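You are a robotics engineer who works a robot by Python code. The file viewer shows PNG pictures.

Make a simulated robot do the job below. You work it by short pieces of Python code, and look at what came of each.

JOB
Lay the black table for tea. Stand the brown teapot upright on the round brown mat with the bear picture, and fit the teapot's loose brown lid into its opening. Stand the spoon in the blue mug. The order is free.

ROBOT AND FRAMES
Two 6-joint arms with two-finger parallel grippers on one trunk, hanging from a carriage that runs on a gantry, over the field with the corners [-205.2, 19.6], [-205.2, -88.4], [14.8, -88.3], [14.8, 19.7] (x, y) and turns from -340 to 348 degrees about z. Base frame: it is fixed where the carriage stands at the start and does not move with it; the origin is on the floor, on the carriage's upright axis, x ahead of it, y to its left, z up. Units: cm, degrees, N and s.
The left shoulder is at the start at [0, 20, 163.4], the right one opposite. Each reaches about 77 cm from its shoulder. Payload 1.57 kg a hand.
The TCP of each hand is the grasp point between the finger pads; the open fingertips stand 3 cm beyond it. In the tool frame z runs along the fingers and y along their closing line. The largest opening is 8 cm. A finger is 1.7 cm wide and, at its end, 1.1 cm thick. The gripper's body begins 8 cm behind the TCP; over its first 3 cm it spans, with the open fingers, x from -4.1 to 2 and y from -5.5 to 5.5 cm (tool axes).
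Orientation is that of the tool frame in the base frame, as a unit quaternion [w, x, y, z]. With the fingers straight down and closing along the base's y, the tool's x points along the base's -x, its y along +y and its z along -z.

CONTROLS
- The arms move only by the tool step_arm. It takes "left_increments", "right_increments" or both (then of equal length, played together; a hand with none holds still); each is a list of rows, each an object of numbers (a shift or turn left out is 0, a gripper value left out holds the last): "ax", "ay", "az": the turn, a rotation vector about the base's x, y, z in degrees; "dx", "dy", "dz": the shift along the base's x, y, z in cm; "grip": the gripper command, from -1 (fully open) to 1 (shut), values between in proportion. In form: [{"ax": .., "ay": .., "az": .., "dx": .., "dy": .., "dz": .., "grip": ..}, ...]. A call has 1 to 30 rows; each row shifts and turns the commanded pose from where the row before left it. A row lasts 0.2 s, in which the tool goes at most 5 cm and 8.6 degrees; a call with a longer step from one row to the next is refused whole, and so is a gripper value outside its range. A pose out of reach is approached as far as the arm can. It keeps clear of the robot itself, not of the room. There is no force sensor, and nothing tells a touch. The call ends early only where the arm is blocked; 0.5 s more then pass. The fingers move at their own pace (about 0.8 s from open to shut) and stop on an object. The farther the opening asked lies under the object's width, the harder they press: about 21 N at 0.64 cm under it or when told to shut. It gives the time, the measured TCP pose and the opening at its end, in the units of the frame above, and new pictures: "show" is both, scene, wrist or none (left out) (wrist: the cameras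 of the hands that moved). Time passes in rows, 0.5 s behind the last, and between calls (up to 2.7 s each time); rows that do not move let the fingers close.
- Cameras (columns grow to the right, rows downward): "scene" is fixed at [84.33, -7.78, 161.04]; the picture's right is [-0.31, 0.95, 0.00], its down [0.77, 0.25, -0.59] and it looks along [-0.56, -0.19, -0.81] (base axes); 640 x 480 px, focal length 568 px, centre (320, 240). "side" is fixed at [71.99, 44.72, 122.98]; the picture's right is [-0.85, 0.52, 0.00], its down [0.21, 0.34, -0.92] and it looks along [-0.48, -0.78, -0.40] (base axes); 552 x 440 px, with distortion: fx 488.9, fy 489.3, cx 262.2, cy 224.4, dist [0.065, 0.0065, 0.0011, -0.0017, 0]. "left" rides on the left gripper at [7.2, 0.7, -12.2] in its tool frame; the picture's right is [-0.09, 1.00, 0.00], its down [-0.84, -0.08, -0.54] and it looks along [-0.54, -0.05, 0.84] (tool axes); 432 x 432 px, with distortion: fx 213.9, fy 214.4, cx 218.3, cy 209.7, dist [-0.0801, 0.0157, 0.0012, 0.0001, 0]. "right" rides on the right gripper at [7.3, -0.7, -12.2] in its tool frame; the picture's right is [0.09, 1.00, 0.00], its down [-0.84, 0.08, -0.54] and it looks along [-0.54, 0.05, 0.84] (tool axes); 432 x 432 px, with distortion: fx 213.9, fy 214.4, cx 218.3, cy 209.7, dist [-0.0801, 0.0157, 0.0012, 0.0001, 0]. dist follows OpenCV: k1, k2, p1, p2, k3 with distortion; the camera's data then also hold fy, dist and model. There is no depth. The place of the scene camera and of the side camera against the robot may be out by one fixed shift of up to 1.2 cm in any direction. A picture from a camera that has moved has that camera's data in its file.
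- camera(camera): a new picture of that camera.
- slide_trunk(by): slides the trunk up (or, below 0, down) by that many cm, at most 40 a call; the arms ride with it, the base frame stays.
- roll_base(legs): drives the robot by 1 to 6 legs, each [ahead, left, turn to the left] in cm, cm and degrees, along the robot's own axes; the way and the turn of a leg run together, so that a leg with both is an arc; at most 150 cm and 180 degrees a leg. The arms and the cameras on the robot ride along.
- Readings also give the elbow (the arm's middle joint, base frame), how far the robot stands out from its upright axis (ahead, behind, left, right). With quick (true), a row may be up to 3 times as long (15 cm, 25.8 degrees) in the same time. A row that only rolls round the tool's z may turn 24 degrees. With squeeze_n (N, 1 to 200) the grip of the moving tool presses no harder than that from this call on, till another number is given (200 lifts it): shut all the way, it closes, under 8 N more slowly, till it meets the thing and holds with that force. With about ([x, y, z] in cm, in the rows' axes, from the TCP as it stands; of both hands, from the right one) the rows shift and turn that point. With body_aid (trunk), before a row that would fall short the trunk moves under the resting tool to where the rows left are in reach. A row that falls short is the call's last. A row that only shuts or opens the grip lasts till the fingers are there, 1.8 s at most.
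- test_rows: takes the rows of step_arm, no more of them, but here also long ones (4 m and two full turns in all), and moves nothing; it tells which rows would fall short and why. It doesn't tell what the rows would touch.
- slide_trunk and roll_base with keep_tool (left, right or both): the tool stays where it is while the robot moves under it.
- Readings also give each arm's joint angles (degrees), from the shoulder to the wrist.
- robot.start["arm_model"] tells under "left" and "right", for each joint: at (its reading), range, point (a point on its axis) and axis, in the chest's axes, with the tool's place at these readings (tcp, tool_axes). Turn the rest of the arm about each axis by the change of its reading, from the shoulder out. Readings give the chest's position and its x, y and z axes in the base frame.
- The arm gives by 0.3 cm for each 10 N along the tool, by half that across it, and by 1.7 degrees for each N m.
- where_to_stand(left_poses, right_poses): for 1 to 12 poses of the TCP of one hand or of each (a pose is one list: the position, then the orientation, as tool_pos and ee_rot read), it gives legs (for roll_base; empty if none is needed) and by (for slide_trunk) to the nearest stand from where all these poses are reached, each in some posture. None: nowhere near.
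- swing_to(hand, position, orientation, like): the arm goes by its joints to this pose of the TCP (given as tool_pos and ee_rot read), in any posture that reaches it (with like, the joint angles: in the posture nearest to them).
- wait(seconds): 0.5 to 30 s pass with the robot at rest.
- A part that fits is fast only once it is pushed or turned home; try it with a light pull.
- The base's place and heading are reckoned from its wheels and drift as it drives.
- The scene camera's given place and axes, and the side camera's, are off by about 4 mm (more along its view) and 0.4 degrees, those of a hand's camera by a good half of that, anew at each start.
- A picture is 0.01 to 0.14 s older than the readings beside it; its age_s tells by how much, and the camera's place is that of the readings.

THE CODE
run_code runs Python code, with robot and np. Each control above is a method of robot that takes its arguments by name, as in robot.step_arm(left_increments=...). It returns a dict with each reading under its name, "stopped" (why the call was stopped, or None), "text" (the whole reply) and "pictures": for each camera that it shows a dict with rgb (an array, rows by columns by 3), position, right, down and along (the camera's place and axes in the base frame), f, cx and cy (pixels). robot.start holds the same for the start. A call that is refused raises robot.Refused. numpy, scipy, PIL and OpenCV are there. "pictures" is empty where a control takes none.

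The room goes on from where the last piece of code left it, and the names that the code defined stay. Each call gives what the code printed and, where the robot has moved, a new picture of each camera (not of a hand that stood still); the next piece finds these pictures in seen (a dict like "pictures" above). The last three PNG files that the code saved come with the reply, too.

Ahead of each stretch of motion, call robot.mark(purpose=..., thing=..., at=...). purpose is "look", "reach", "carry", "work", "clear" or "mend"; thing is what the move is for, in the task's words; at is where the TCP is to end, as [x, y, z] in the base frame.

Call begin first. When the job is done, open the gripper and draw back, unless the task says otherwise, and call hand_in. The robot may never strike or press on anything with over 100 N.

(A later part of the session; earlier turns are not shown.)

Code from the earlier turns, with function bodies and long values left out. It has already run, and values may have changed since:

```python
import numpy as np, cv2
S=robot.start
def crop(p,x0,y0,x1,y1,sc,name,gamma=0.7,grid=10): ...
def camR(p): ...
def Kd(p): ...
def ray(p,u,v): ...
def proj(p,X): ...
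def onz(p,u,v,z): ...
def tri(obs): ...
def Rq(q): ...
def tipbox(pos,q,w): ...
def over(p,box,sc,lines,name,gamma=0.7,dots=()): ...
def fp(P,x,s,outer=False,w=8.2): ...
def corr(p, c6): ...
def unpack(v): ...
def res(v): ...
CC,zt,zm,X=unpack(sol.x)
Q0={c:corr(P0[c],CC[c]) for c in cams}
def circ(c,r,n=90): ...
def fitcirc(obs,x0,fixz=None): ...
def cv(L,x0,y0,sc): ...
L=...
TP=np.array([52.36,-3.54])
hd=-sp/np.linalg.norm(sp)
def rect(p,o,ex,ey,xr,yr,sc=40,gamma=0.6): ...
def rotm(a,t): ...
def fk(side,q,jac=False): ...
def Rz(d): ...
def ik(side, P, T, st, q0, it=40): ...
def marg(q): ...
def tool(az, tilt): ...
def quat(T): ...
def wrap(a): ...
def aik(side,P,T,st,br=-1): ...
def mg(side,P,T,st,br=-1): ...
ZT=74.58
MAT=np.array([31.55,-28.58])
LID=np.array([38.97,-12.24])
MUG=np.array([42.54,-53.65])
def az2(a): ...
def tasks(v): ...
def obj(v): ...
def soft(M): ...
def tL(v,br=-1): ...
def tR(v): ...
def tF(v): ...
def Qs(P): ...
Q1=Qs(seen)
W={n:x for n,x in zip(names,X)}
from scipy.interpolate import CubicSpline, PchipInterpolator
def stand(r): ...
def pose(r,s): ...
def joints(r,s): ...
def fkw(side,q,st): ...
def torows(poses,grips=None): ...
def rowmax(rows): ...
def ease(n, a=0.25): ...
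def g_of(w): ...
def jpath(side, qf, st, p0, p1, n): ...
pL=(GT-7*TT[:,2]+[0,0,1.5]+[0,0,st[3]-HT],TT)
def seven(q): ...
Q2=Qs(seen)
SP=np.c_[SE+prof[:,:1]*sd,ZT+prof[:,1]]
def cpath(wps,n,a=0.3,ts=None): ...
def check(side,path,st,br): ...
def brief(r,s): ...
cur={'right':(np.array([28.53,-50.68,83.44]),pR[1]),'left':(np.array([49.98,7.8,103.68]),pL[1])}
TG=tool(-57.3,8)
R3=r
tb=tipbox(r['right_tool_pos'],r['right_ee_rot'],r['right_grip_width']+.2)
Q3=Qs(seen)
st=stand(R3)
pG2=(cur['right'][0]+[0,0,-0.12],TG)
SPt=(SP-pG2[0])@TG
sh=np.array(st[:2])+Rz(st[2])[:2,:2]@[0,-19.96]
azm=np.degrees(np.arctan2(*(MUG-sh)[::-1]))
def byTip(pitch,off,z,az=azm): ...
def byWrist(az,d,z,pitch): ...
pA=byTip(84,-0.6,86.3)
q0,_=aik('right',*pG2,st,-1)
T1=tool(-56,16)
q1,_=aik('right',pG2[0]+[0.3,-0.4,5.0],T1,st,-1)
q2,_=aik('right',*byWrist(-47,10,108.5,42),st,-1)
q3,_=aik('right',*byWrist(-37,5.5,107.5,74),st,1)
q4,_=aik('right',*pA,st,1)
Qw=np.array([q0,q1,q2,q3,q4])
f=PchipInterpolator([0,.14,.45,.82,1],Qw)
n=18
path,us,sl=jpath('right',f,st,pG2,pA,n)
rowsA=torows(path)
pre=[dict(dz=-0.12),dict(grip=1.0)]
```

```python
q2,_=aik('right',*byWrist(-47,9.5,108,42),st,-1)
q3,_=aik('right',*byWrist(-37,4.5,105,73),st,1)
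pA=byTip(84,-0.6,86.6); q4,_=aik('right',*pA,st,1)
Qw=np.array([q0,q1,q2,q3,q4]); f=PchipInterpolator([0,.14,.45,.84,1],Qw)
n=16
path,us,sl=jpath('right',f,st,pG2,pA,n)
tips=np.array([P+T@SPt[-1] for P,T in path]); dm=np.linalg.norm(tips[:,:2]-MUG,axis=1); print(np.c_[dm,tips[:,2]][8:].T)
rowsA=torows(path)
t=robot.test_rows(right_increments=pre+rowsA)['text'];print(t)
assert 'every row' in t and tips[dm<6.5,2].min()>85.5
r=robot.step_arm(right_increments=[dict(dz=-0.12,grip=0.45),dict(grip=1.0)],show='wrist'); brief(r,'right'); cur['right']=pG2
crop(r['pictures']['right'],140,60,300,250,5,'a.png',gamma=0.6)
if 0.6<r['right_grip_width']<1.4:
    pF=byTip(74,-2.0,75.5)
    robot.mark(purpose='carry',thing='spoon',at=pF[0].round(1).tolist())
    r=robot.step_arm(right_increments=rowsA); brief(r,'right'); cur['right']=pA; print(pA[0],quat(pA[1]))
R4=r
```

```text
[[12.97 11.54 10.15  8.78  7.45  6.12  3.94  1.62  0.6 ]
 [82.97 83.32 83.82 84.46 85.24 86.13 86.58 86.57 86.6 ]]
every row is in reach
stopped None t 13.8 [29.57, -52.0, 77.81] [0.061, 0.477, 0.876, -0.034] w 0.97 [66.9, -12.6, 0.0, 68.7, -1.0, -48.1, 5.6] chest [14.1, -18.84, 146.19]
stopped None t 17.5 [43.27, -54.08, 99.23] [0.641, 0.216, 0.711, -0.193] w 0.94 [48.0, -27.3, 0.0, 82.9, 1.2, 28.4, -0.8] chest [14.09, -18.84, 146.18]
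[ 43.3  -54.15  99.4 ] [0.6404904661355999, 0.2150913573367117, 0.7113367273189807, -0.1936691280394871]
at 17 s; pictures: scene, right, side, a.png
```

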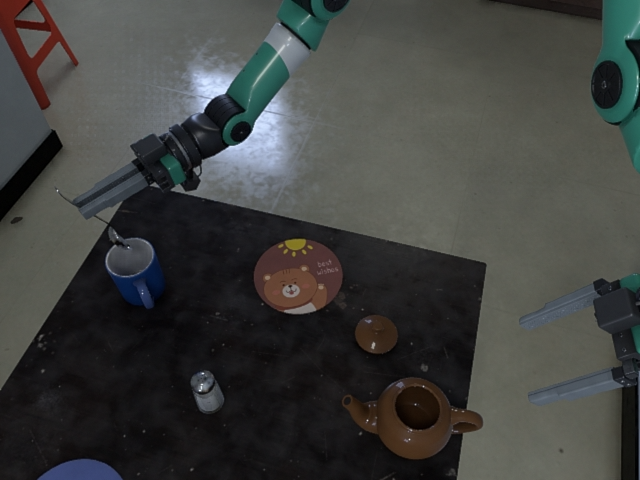

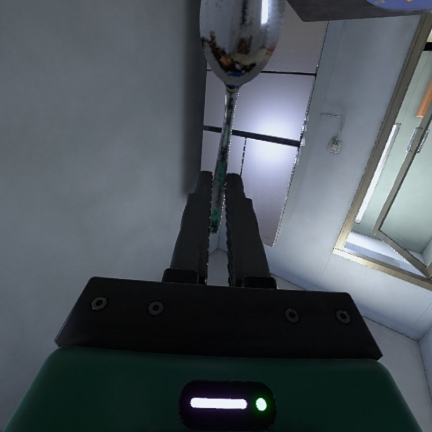

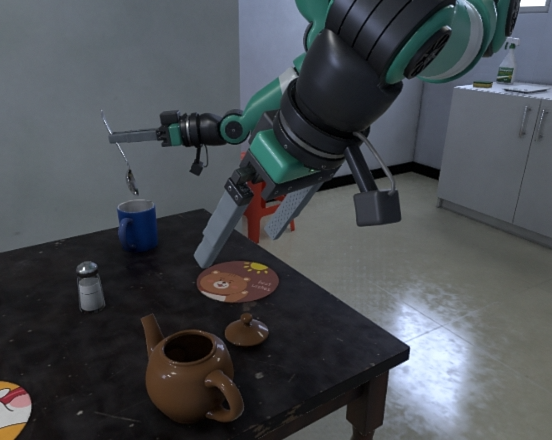

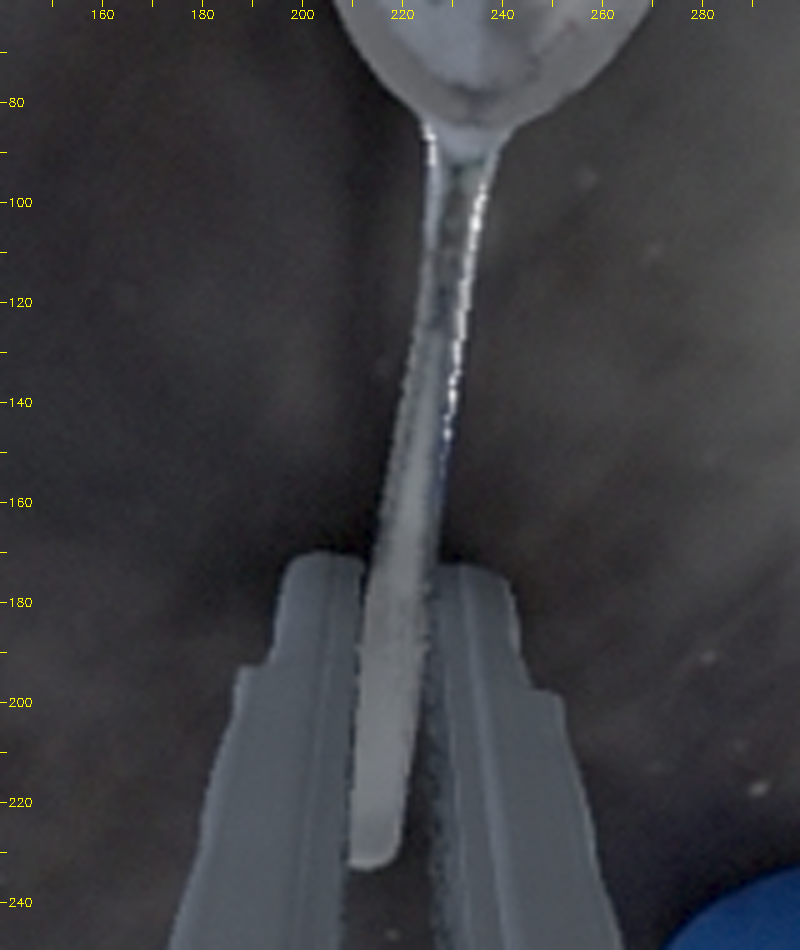

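```python
Q4=Qs(seen); P,T=pose(R4,'right'); s=P+SPt@T.T; tb=tipbox(P,R4['right_ee_rot'],1.1)
over(Q4['scene'],(40,170,180,320),7,L+[s]+tb,'a.png',dots=[s[0],s[-1]]); over(Q4['side'],(80,95,200,260),7,L+[s]+tb,'b.png',dots=[s[0],s[-1]]); print(s[0],s[-1])
# inner floor of the mug from the earlier look down into it
print(fitcirc([(Q1['right'],cv([(100,90),(312,90),(125,20),(295,20),(305,135),(115,140),(150,180),(275,178)],200,0,5))],[42.5,-53.6,75.2,3.5],fixz=75.2))
```

```text
[ 46.8  -56.45 104.58] [ 42.04 -53.22  86.43]
(array([ 42.27, -53.75,  75.2 ,   3.19]), np.float64(0.7332359383103986))
at 17 s; pictures: a.png, b.png
```

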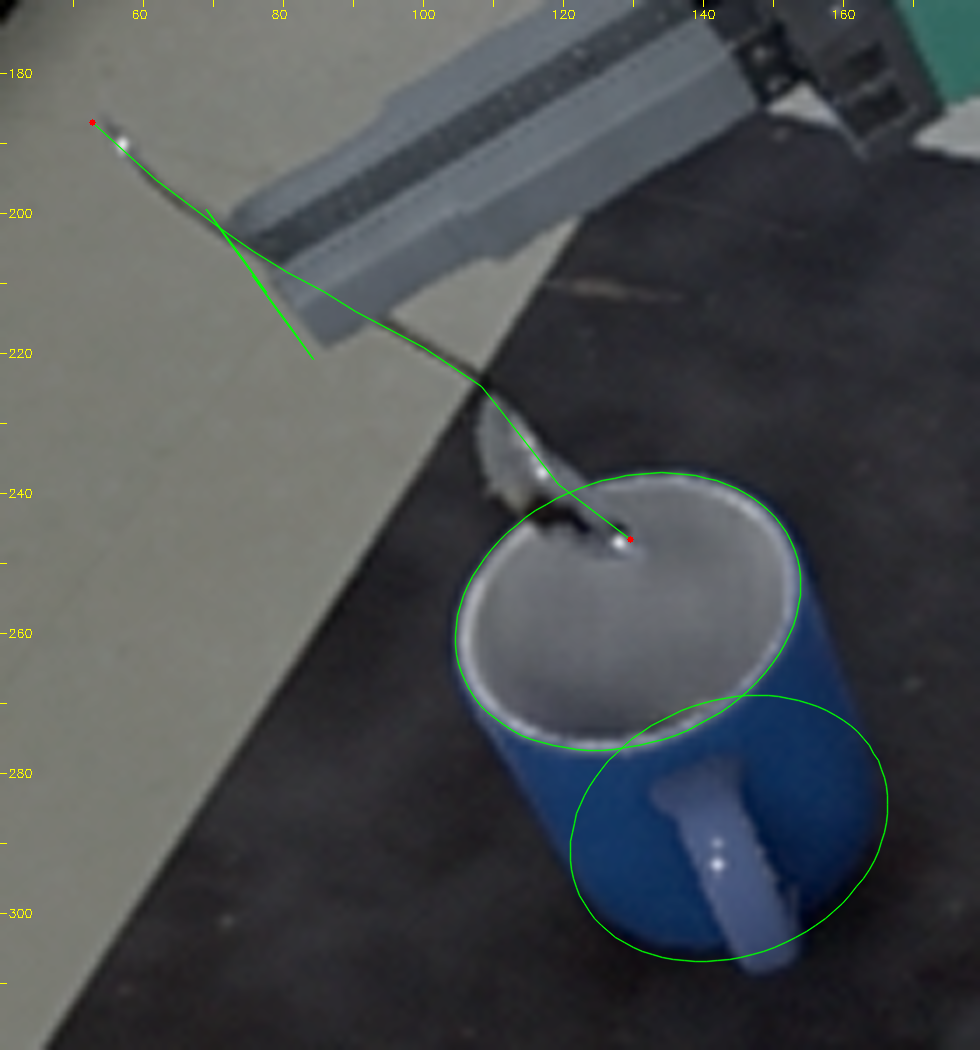

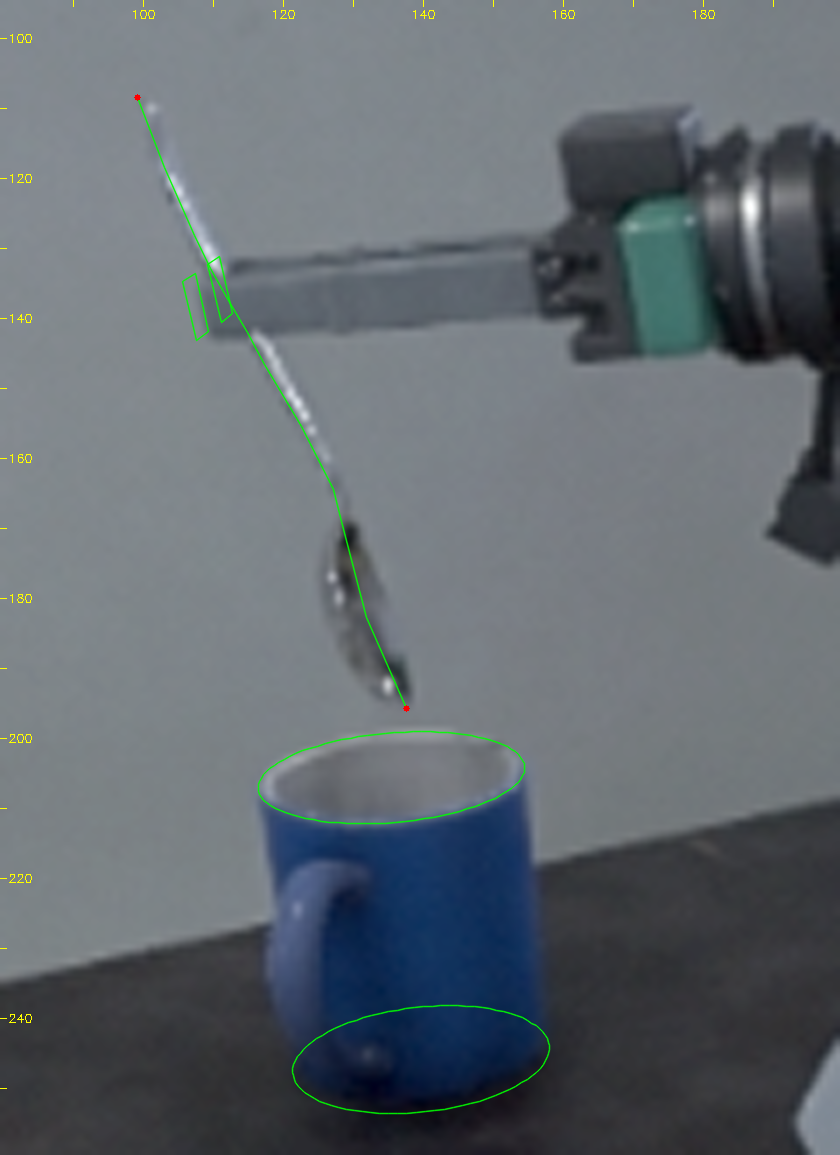

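```python
print(fitcirc([(Q1['right'],cv([(100,90),(312,90),(125,20),(295,20),(305,135),(115,140),(150,180),(275,178)],200,0,5)),(Q0['right'],np.array([(147.8,154.8),(149.2,160.3),(152.5,166.2),(167,171.7),(171.2,171.2)]))],[42.5,-53.6,75.2,3.3]))
pM=byTip(80,-1.3,81); pF=byTip(75,-1.95,75.55)
path=cpath([pA,pM,pF],12); st=stand(R4)
for P,T in path:
    s=P+SPt@T.T; u=(s[:,:2]-MUG)@az2(azm); q,e=aik('right',P,T,st,1)
    print(P,q.round(0),round(e,1),'tip',u[-1].round(2),s[-1,2].round(2),'at rim',np.interp(84.17,s[::-1,2],u[::-1]).round(2),'finger low',(P+T@[.85,0,3])[2].round(2))
rowsB=torows(path); print(robot.test_rows(right_increments=rowsB)['text'])
```

```text
(array([ 42.43, -53.74,  75.91,   3.14]), np.float64(0.6435064280635147))
[ 43.3  -54.15  99.4 ] [ 49. -27.  83.  -0.  28.  -0.] 9.3 tip -0.6 86.6 at rim -0.6 finger low 98.24
[ 43.3  -54.16  99.1 ] [ 49. -27.  82.   0.  29.  -0.] 9.1 tip -0.64 86.3 at rim -0.64 finger low 97.93
[ 43.31 -54.16  98.45] [ 49. -26.  80.  -0.  29.   0.] 8.6 tip -0.72 85.66 at rim -0.72 finger low 97.26
[ 43.33 -54.18  97.44] [ 49. -25.  77.   0.  31.  -0.] 7.8 tip -0.84 84.68 at rim -0.84 finger low 96.22
[ 43.37 -54.2   96.18] [ 49. -24.  73.   0.  32.  -0.] 6.9 tip -0.99 83.45 at rim -0.73 finger low 94.92
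[ 43.41 -54.23  94.93] [ 49. -22.  69.   0.  34.  -0.] 6.0 tip -1.14 82.23 at rim -0.4 finger low 93.62
[ 43.45 -54.26  93.67] [ 49. -20.  65.  -0.  35.   0.] 5.1 tip -1.3 81.01 at rim -0.1 finger low 92.31
[ 43.51 -54.3   92.41] [ 49. -18.  60.  -0.  37.   0.] 4.2 tip -1.45 79.79 at rim 0.09 finger low 91.0
[ 43.59 -54.35  91.15] [ 49. -16.  55.  -0.  38.   0.] 3.4 tip -1.6 78.59 at rim 0.34 finger low 89.7
[ 43.67 -54.4   89.9 ] [ 49. -13.  50.   0.  40.  -0.] 2.5 tip -1.74 77.39 at rim 0.7 finger low 88.39
[ 43.75 -54.45  88.9 ] [ 49. -11.  45.   0.  42.  -0.] 1.9 tip -1.85 76.44 at rim 1.25 finger low 87.35
[ 43.8  -54.49  88.25] [49. -9. 41. -0. 44.  0.] 1.4 tip -1.92 75.83 at rim 1.64 finger low 86.67
[ 43.82 -54.51  87.95] [49. -9. 39.  0. 45. -0.] 1.2 tip -1.95 75.55 at rim 1.85 finger low 86.36
every row is in reach
at 17 s; pictures: scene, side
```

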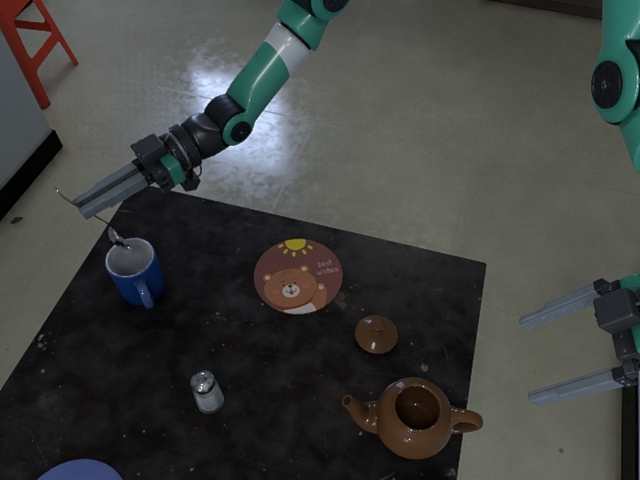

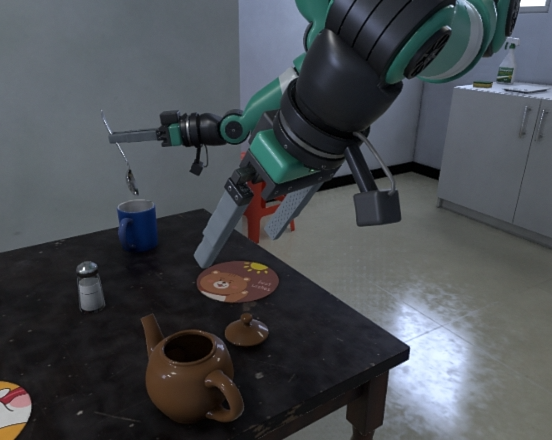

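```python
pM=byTip(79,-1.3,81); pF=byTip(71.5,-1.9,75.9)
path=cpath([pA,pM,pF],12)
P,T=pF; s=P+SPt@T.T; u=(s[:,:2]-MUG)@az2(azm); print('at rim',np.interp(84.17,s[::-1,2],u[::-1]),'finger low',(P+T@[.85,0,3])[2])
rowsB=torows(path); t=robot.test_rows(right_increments=rowsB)['text']; print(t); assert 'every row' in t
r=robot.step_arm(right_increments=rowsB); brief(r,'right'); cur['right']=pF; print(pF[0]); R5=r
def look(*cs): return {c:corr(robot.camera(camera=c)['pictures'][c],CC[c]) for c in cs}
Q5=look('scene','side'); P,T=pose(R5,'right'); s=P+SPt@T.T
over(Q5['scene'],(60,190,190,320),7,L+[s],'a.png',dots=[s[0],s[-1]]); over(Q5['side'],(85,145,205,260),7,L+[s],'b.png',dots=[s[0],s[-1]]);
```

```text
at rim 2.3451279989864724 finger low 86.30919376242124
every row is in reach
stopped None t 20.4 [44.62, -55.09, 88.01] [0.558, 0.235, 0.778, -0.17] w 0.94 [48.3, -11.0, 0.0, 48.9, 0.3, 33.6, -0.4] chest [14.09, -18.84, 146.18]
[ 44.49 -54.95  88.07]
at 20 s; pictures: scene, right, side, a.png, b.png
```

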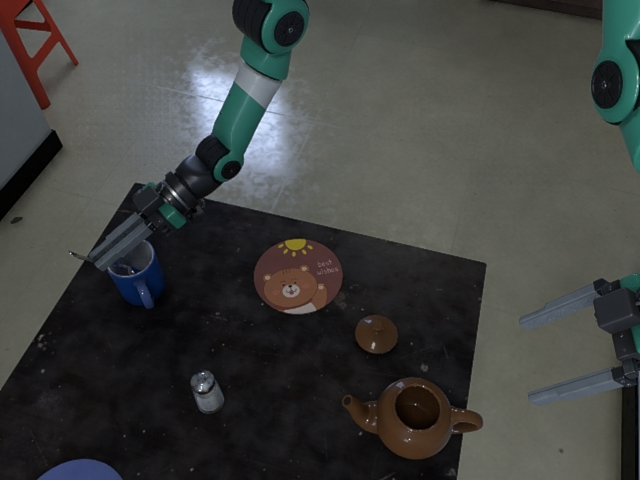

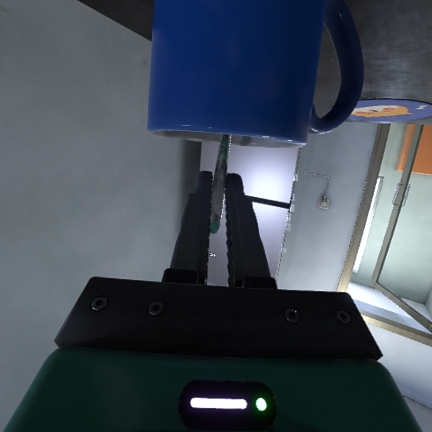

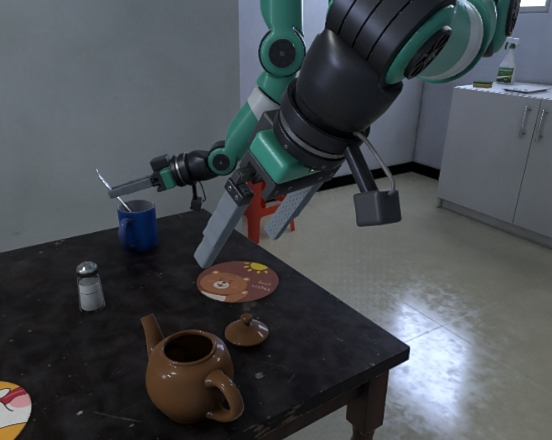

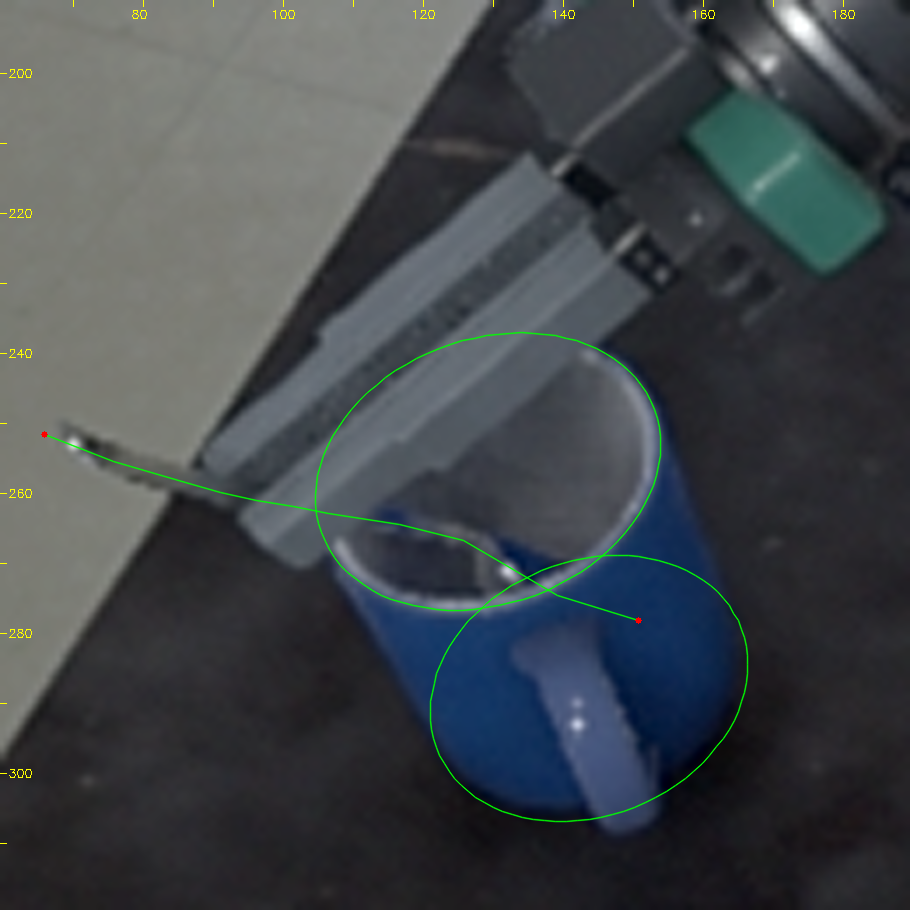

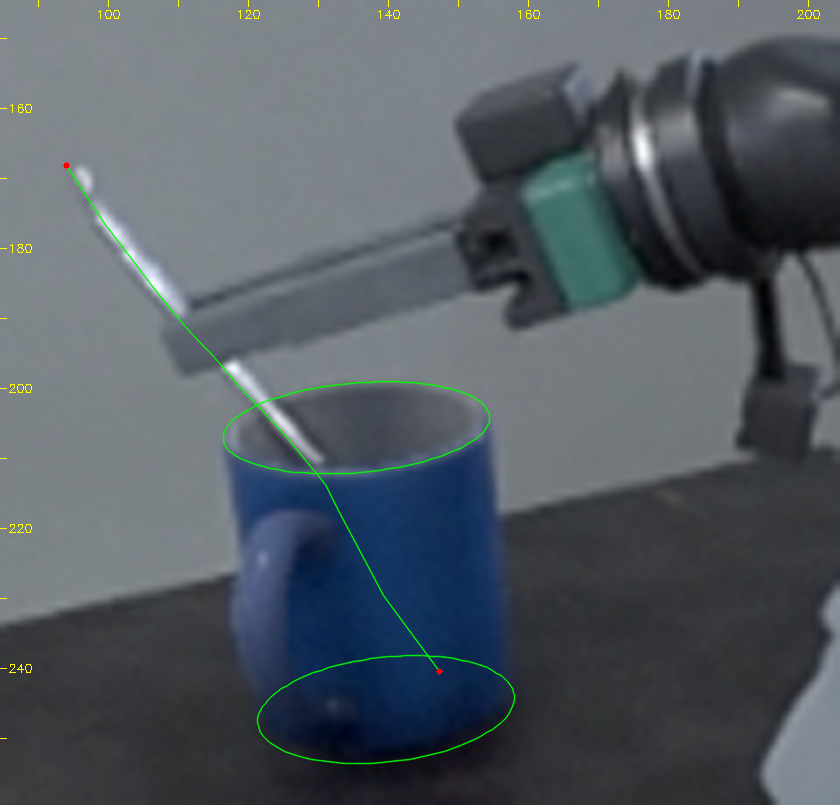

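```python
st=stand(R5)
qa,_=aik('right',*pF,st,1)
pb=(pF[0]-2.5*pF[1][:,2]+[0,0,3.0],tool(azm,72)); qb,_=aik('right',*pb,st,1)
pP=byWrist(-60,14,111,72); qc,_=aik('right',*pP,st,-1); print(qa,qb,qc,pP[0])
f=PchipInterpolator([0,.25,1],np.array([qa,qb,qc]))
path,us,sl=jpath('right',f,st,pF,pP,11)
for (P,T),u in zip(path,us): print(P,f(u).round(0))
rowsC=[dict(grip=0.55),dict(grip=0.2),dict(grip=0.0)]+torows(path,list(np.linspace(0,-1,11)));print(rowmax(rowsC[3:]))
t=robot.test_rows(right_increments=rowsC)['text']; print(t); assert 'every row' in t
robot.mark(purpose='clear',thing='spoon',at=pP[0].round(1).tolist())
r=robot.step_arm(right_increments=rowsC); brief(r,'right'); cur['right']=pP; R6=r
Q6=look('scene','side')
over(Q6['scene'],(60,190,190,320),6,L,'a.png'); over(Q6['side'],(85,145,205,260),6,L,'b.png');
```

```text
[ 48.55 -11.47  49.27   0.    33.7   -0.  ] [ 48.55 -22.9   71.08   0.    23.82  -0.  ] [ 74.9  -23.39 106.71  -0.   -11.32   0.  ] [ 36.92 -68.79 104.05]
[ 44.49 -54.95  88.07] [ 49. -11.  49.   0.  34.  -0.]
[ 43.61 -54.36  88.71] [ 49. -15.  55.   0.  32.  -0.]
[ 42.04 -53.32  90.86] [ 49. -22.  68.   0.  26.  -0.]
[ 43.48 -54.4   93.33] [ 49. -23.  75.   0.  21.  -0.]
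[ 44.62 -55.9   95.76] [ 50. -23.  81.   0.  17.  -0.]
[ 45.16 -57.73  98.15] [ 52. -23.  87.   0.  13.  -0.]
[ 45.01 -59.86 100.36] [ 55. -23.  92.   0.   8.  -0.]
[ 44.12 -62.16 102.19] [ 59. -23.  97.  -0.   4.   0.]
[ 42.55 -64.45 103.48] [ 63. -23. 101.  -0.  -1.   0.]
[ 40.41 -66.54 104.15] [ 68. -23. 104.  -0.  -5.   0.]
[ 37.95 -68.24 104.19] [ 73. -23. 106.  -0. -10.   0.]
[ 36.92 -68.79 104.05] [ 75. -23. 107.  -0. -11.   0.]
(np.float64(3.0704470575169176), np.float64(5.28750107208735))
every row is in reach
stopped None t 24.5 [36.93, -68.65, 103.93] [0.509, 0.406, 0.7, -0.294] w 7.99 [74.4, -23.4, 0.0, 106.5, -2.8, -11.1, 3.0] chest [14.1, -18.84, 146.18]
at 24 s; pictures: scene, right, side, a.png, b.png
```

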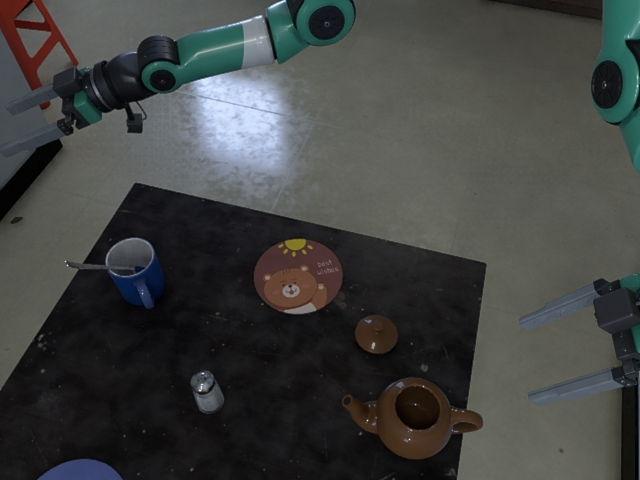

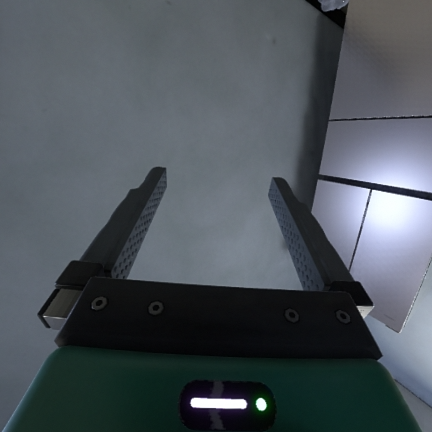

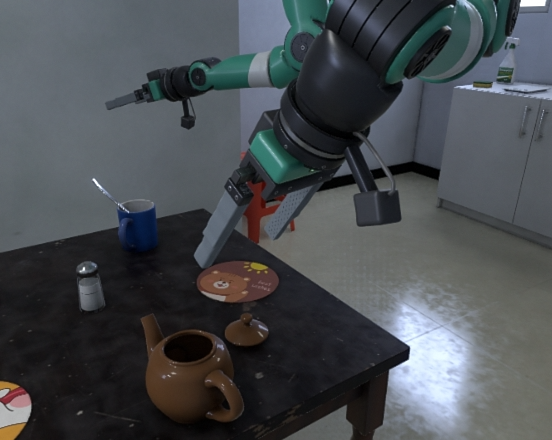

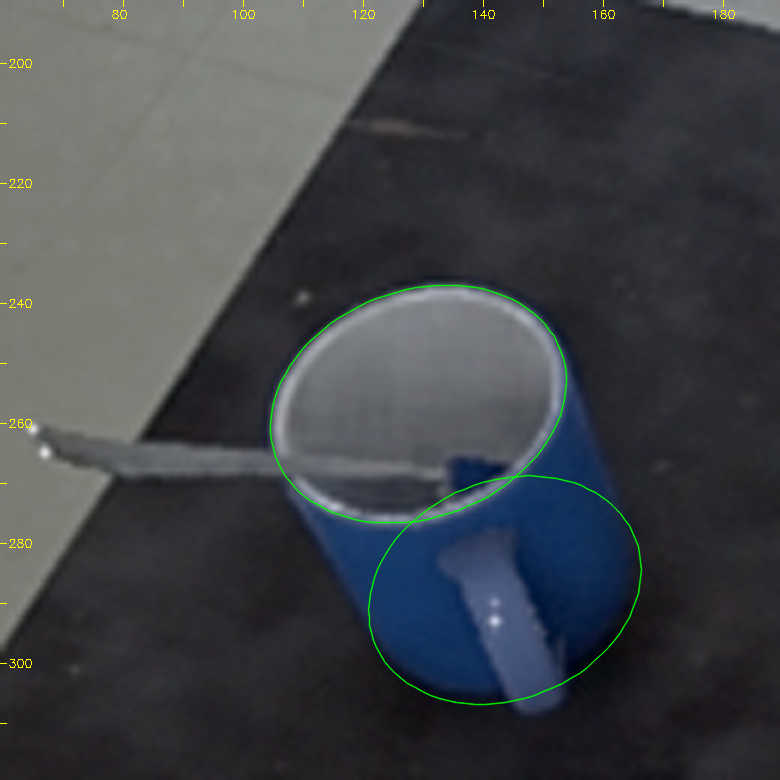

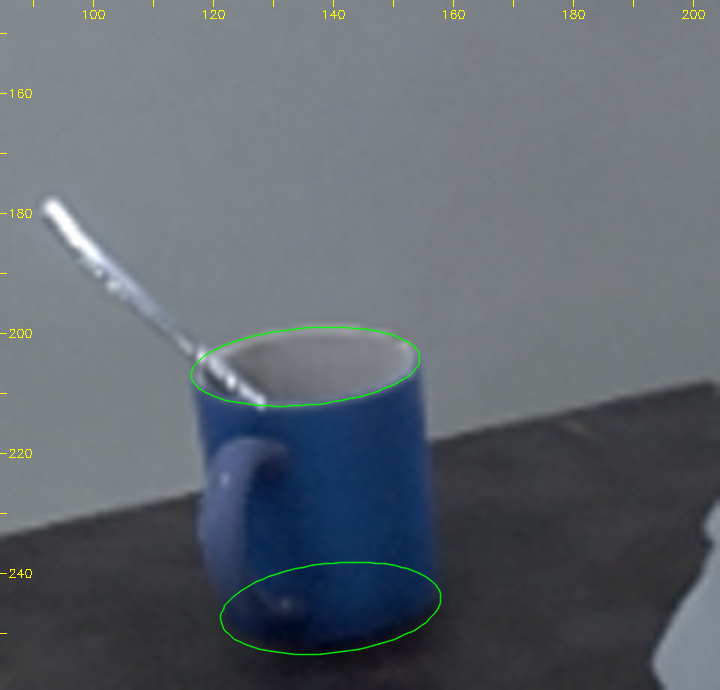

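```python
st=stand(R6)
def potgrasp(c,yaw,tilt,z0):
    T=tool(yaw,tilt); tip=np.r_[np.array(c)-6.3*az2(yaw),z0+2.0]; return tip-3*T[:,2],T
for H in (128,130,132,134):
    s_=(*st[:3],H); print('H',H)
    for tilt in (26,):
        G,T=potgrasp(TP,-77.9,tilt,ZT)
        print(' pick',*aik('left',G,T,s_,1)); print(' up  ',*aik('left',G+[0,0,7],T,s_,1))
        for yaw in (-78,-100,-115):
            G,T=potgrasp(MAT,yaw,tilt,74.81); print(' put',yaw,*aik('left',G,T,s_,1),aik('left',G+[0,0,8],T,s_,1)[0])
    for a in (-80,-100):
        T=tool(a,27);G=np.r_[LID,78.2]-2.1*T[:,2]; print(' lid',a,*aik('left',G,T,s_,1),aik('left',G+[0,0,10],T,s_,1)[0])
        T=tool(a-20,27);G=np.r_[MAT,86.6]-2.1*T[:,2]; print(' lid on',a-20,*aik('left',G,T,s_,1),aik('left',G+[0,0,6],T,s_,1)[0])
```

```text
H 128
 pick [   3.35   31.02   56.72 -154.16   90.66   83.48] 3.6011639863141056
 up   [   3.35   30.53   74.56 -153.01  106.22   91.26] 7.185400215358143
 put -78 [ -47.1    -8.65  112.   -161.61   84.84  135.54] 18.155340486945178 [ -47.1    -4.52  128.01 -161.11  103.95  141.97]
 put -100 [ -39.66    2.27  100.31 -154.82   94.98  108.68] 14.281279697510321 [ -39.66    5.93  115.77 -152.76  112.16  117.33]
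 put -115 [ -38.65   10.91   89.21 -153.61   99.63   93.36] 10.961520904024738 [ -38.65   13.88  104.76 -150.8   116.04  102.4 ]
 lid -80 [ -18.35    2.15  101.4  -153.64   96.09  108.03] 14.625280062349233 [ -18.35    7.83  119.7  -150.2   117.32  119.75]
 lid on -100 [ -51.23   10.42  111.79 -154.71  107.73  127.23] 18.08244628407435 [ -51.23   16.37  119.78 -151.91  120.2   134.07]
 lid -100 [ -17.93    9.48   92.09 -152.4   103.46   89.13] 11.787979945654968 [ -17.93   14.37  110.32 -147.28  123.53  101.73]
 lid on -120 [ -49.4    16.92  102.2  -150.37  113.74  107.94] 14.881053403006725 [ -49.4    22.15  110.04 -146.51  124.89  115.77]
H 130
 pick [   3.35   32.42   49.23 -154.06   85.17   80.82] 2.4486724460796196
 up   [   3.35   30.16   70.36 -153.52  102.14   89.14] 6.238157251751666
 put -78 [ -47.1    -8.84  107.34 -161.41   80.25  133.99] 16.56706171038835 [ -47.1    -6.09  124.38 -161.45   99.03  140.27]
 put -100 [ -39.66    2.13   95.65 -154.92   90.63  106.64] 12.841438235544295 [ -39.66    4.55  112.35 -153.55  107.88  115.03]
 put -115 [ -38.65   10.93   84.34 -153.89   95.29   91.2 ] 9.62874598537541 [ -38.65   12.7   101.39 -151.78  112.05  100.01]
 lid -80 [ -18.35    1.95   96.81 -153.78   91.79  105.9 ] 13.192353379243826 [ -18.35    6.07  116.62 -151.31  113.1   117.14]
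 lid on -100 [ -51.23    9.02  108.53 -155.26  103.5   125.19] 16.966161113127185 [ -51.23   14.1   117.41 -153.06  116.09  131.65]
 lid -100 [ -17.93    9.41   87.36 -152.84   99.19   86.87] 10.447837583859602 [ -17.93   12.82  107.32 -148.76  119.67   98.9 ]
 lid on -120 [ -49.4    15.71   98.95 -151.24  109.84  105.6 ] 13.853201985083395 [ -49.4    20.15  107.74 -148.03  121.27  113.  ]
H 132
 pick [   3.35   35.02   39.18 -153.59   78.5    77.51] 1.2457214433234114
 up   [   3.35   30.16   65.53 -153.9    97.81   86.97] 5.227542074562862
 put -78 [ -47.1    -8.71  102.39 -161.07   75.68  132.41] 14.941152210304878 [ -47.1    -7.29  120.51 -161.63   94.21  138.65]
 put -100 [ -39.66    2.32   90.6  -154.86   86.22  104.57] 11.356619372459285 [ -39.66    3.48  108.64 -154.14  103.59  112.84]
 put -115 [ -38.65   11.31   78.97 -154.     90.8    89.  ] 8.24757469229494 [ -38.65   11.8    97.69 -152.56  107.99   97.72]
 lid -80 [ -18.35    2.07   91.84 -153.77   87.44  103.76] 11.713603317307694 [ -18.35    4.62  113.26 -152.19  108.86  114.7 ]
 lid on -100 [ -51.23    7.91  104.96 -155.65   99.25  123.21] 15.778170124181678 [ -51.23   12.12  114.75 -153.98  111.93  129.38]
 lid -100 [ -17.93    9.67   82.17 -153.11   94.8    84.62] 9.058865019234702 [ -17.93   11.54  104.01 -149.99  115.72   96.26]
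 lid on -120 [ -49.4    14.77   95.36 -151.93  105.86  103.34] 12.754302208970543 [ -49.4    18.41  105.13 -149.3   117.55  110.4 ]
H 134
 pick [   3.35   44.18   14.4  -151.16   64.63   69.89] -0.004330819231967098
 up   [   3.35   30.6    59.92 -154.12   93.16   84.69] 4.157392452600746
 put -78 [ -47.1    -8.26   97.1  -160.6    71.11  130.75] 13.28209545844657 [ -47.1    -8.14  116.38 -161.68   89.49  137.09]
 put -100 [ -39.66    2.84   85.1  -154.64   81.72  102.44] 9.831336450775424 [ -39.66    2.72  104.64 -154.56   99.3   110.73]
 put -115 [ -38.65   12.08   72.98 -153.94   86.11   86.71] 6.822237679147342 [ -38.65   11.2    93.64 -153.17  103.85   95.52]
 lid -80 [ -18.35    2.52   86.44 -153.59   83.01  101.56] 10.193646995212099 [ -18.35    3.49  109.61 -152.85  104.62  112.4 ]
 lid on -100 [ -51.23    7.1   101.08 -155.89   94.98  121.27] 14.52491086626344 [ -51.23   10.42  111.79 -154.71  107.73  127.23]
 lid -100 [ -17.93   10.31   76.42 -153.22   90.24   82.31] 7.6254289278595095 [ -17.93   10.56  100.38 -150.98  111.71   93.78]
 lid on -120 [ -49.4    14.12   91.41 -152.46  101.79  101.13] 11.589848117152663 [ -49.4    16.92  102.2  -150.37  113.74  107.94]
at 24 s; pictures: none, as the robot has not moved
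```

```python
HT=131.5; pT=potgrasp(TP,-77.9,26,ZT)
robot.mark(purpose='reach',thing='brown teapot',at=pT[0].round(1).tolist())
r=robot.slide_trunk(by=HT-146.15); brief(r,'left'); brief(r,'right'); R7=r
Q7=look('left','scene','side')
HL=np.array([[5,7.4],[6.5,7.55],[7.8,7.25],[8.8,6.4],[9.15,5.3],[8.6,4.1],[7.5,3.05],[6.3,2.35],[5,1.95]])
HW=[np.c_[TP+HL[:,:1]*hd+k*0.7*np.array([hd[1],-hd[0]]),ZT+HL[:,1]] for k in(-1,1)]
body=[circ([*TP,ZT+4.7],5.4),circ([*TP,ZT],3)]
tb=tipbox(r['left_tool_pos'],r['left_ee_rot'],8.2)
over(Q7['left'],(90,0,340,250),4,L[:3]+HW+body+tb,'a.png',gamma=0.55,dots=[W['spout'],W['spot'],W['nose']])
over(Q7['side'],(120,250,380,440),4,L[:3]+HW+body+tb,'b.png')
over(Q7['scene'],(330,300,600,480),4,L[:3]+HW+body+tb,'c.png');
```

```text
stopped None t 26.9 [50.02, 7.72, 88.96] [0.235, 0.6, 0.741, -0.189] w 7.99 [12.5, 33.4, 0.0, 63.5, -145.2, 104.2, 81.2] chest [13.99, -18.81, 131.39]
stopped None t 26.9 [36.9, -68.63, 89.39] [0.51, 0.405, 0.7, -0.293] w 7.99 [74.4, -23.4, 0.0, 106.8, -2.4, -11.4, 2.6] chest [13.99, -18.81, 131.39]
at 27 s; pictures: scene, right, left, side, a.png, b.png, c.png
```

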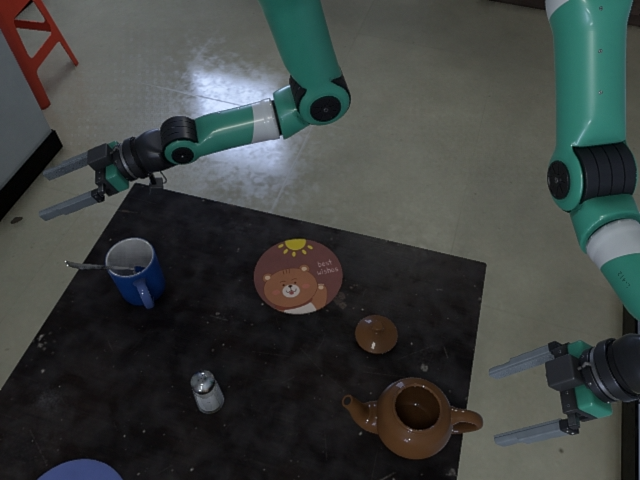

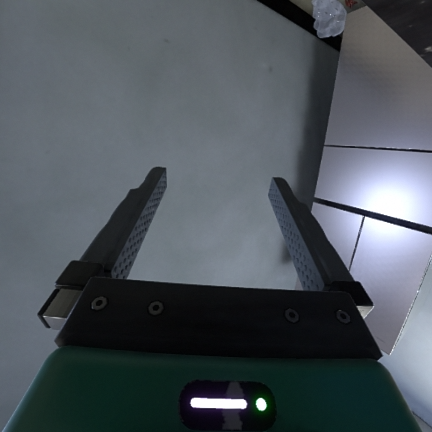

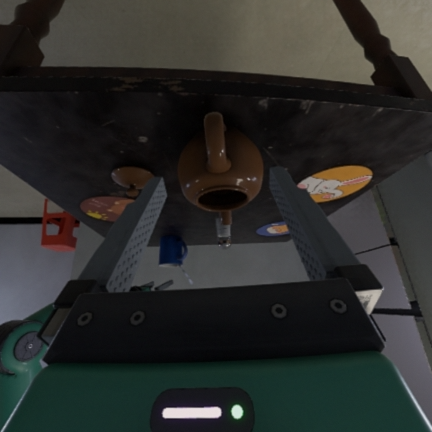

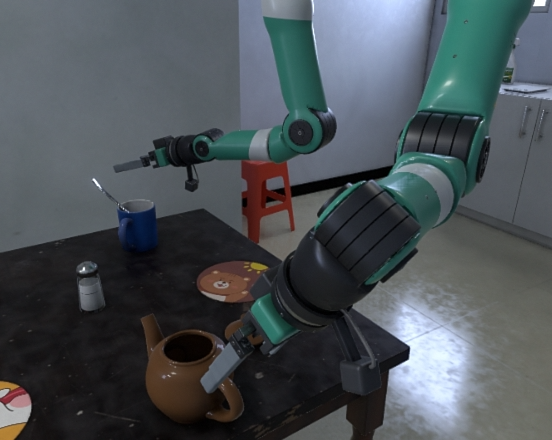

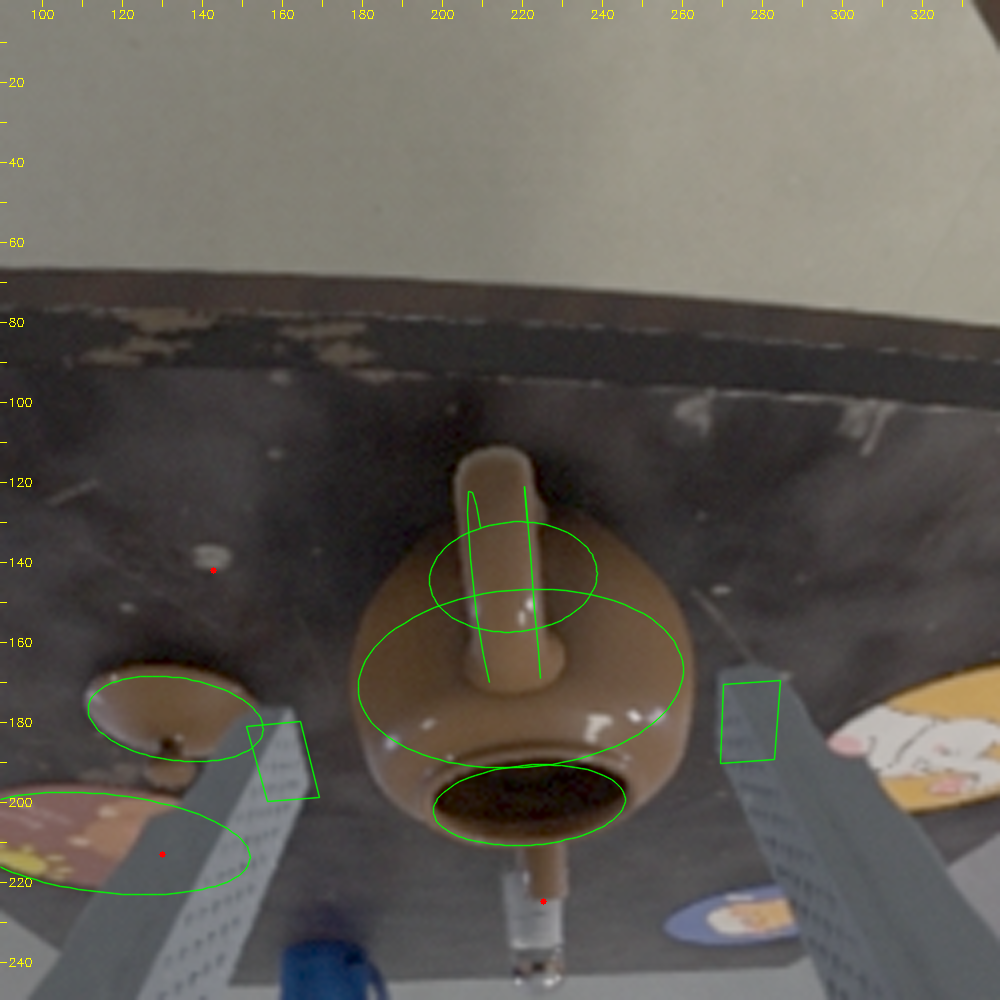

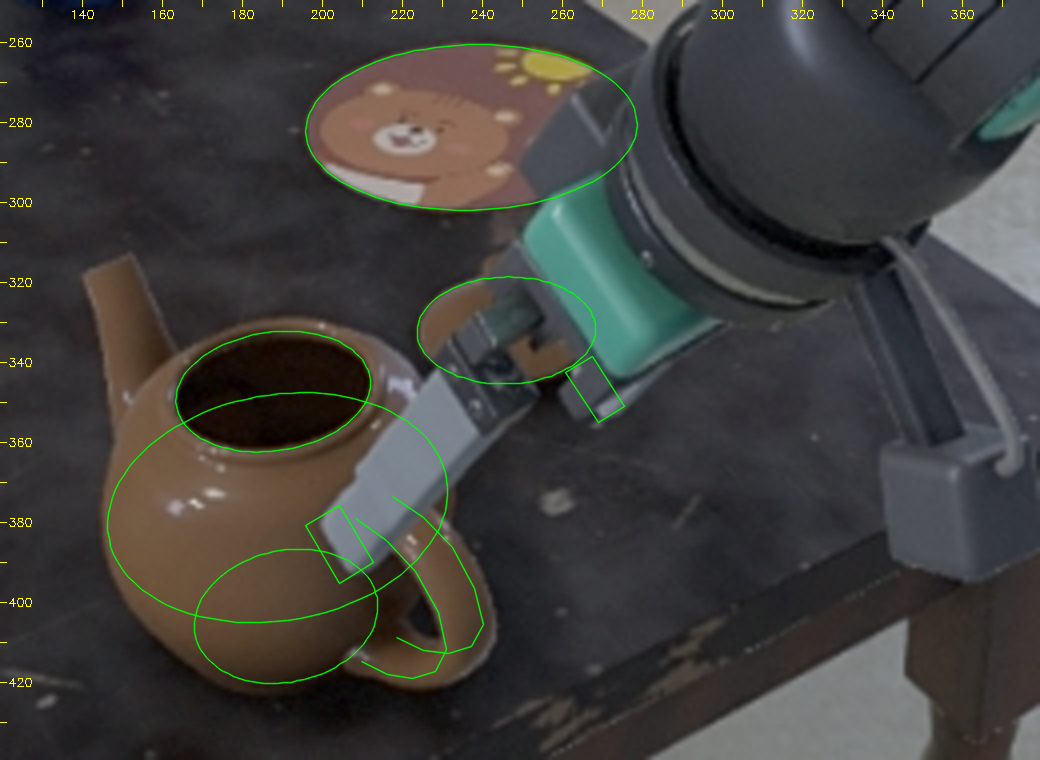

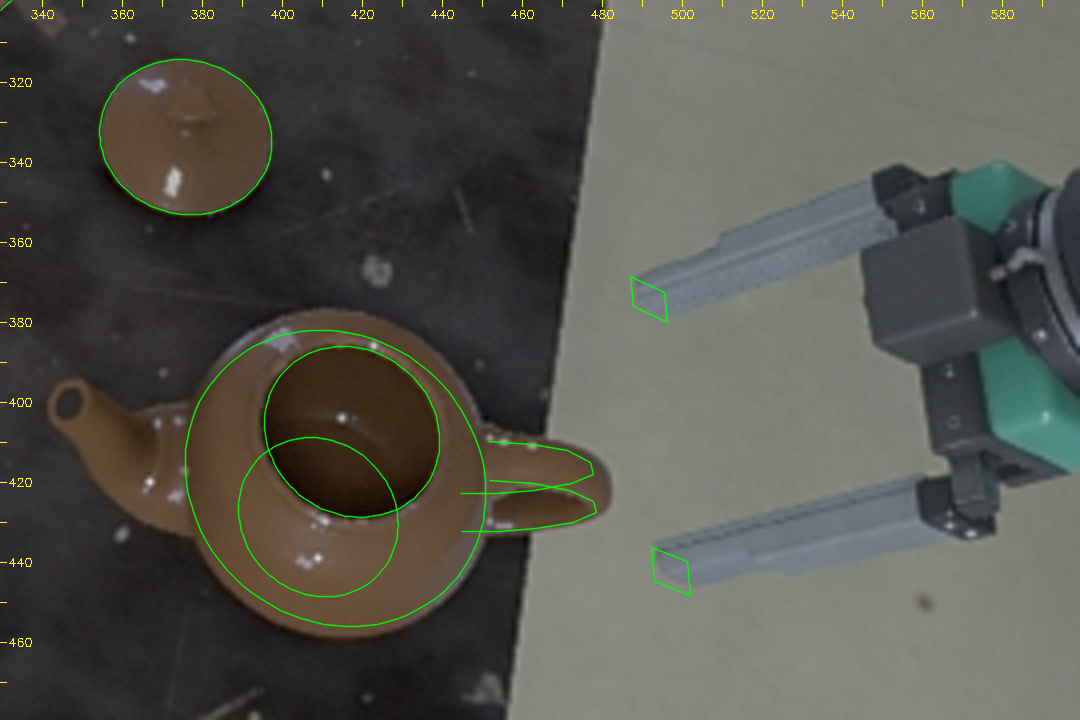

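```python
def mount(side,Q,r):
    P,T=pose(r,side); return T.T@(Q['position']-P), camR(Q)@T
MT={s:mount(s,Q0[s],S) for s in('left','right')}; print(MT['left'])
def handcam(side,pic,P,T):
    q=dict(pic); q['position']=P+T@MT[side][0]; q['right'],q['down'],q['along']=MT[side][1]@T.T; return q
def potgrasp(c,yaw,tilt,z0):
    T=tool(yaw,tilt); tip=np.r_[np.array(c)-6.55*az2(yaw),z0+2.05]; return tip-3*T[:,2],T
st=stand(R7); cur['left']=(np.array([50.0,7.76,88.98]),pL[1])
pT=potgrasp(TP+[-0.05,0],-77.9,26,ZT)
path=cpath([cur['left'],pT],9); check('left',path,st,1)
rows=torows(path,list(np.linspace(-0.8,g_of(4.2),5))+[None]*4)
t=robot.test_rows(left_increments=rows)['text']; print(t); assert 'every row' in t
r=robot.step_arm(left_increments=rows); brief(r,'left'); print(pT[0]); cur['left']=pT; R8=r
Q8=look('left','scene','side'); Q8['left']=handcam('left',Q8['left'],*pose(r,'left'))
tb=tipbox(r['left_tool_pos'],r['left_ee_rot'],r['left_grip_width']+.2)
over(Q8['left'],(110,100,330,300),4,L[:3]+HW+body+tb,'a.png',gamma=0.55)
over(Q8['side'],(120,290,320,440),5,L[:3]+HW+tb,'b.png')
over(Q8['scene'],(330,340,560,480),4,L[:3]+HW+tb,'c.png');
```

```text
(array([  7.07,   0.8 , -11.99]), array([[-0.09,  1.  , -0.  ],
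       [-0.84, -0.08, -0.54],
       [-0.54, -0.05,  0.84]]))
[50.    7.76 88.98] [  12.   34.   63. -145.  104.   81.] 4.7
[50.03  7.61 88.58] [  12.   33.   63. -146.  103.   81.] 4.7
[50.09  7.27 87.66] [  11.   33.   61. -147.  102.   81.] 4.4
[50.19  6.74 86.26] [  10.   33.   59. -148.   99.   80.] 4.1
[50.28  6.22 84.85] [   9.   33.   57. -149.   96.   80.] 3.7
[50.38  5.69 83.45] [   8.   33.   54. -151.   92.   79.] 3.2
[50.47  5.17 82.05] [   6.   33.   51. -152.   89.   79.] 2.7
[50.57  4.64 80.65] [   5.   33.   47. -153.   85.   79.] 2.1
[50.63  4.3  79.73] [   4.   34.   44. -154.   82.   78.] 1.8
[50.66  4.15 79.33] [   4.   34.   42. -154.   81.   78.] 1.6
every row is in reach
stopped None t 29.1 [50.58, 4.21, 79.44] [0.175, 0.611, 0.759, -0.141] w 4.23 [3.7, 33.9, 0.0, 43.3, -153.9, 81.3, 78.8] chest [14.01, -18.82, 131.39]
[50.66  4.15 79.33]
at 29 s; pictures: scene, left, side, a.png, b.png, c.png
```

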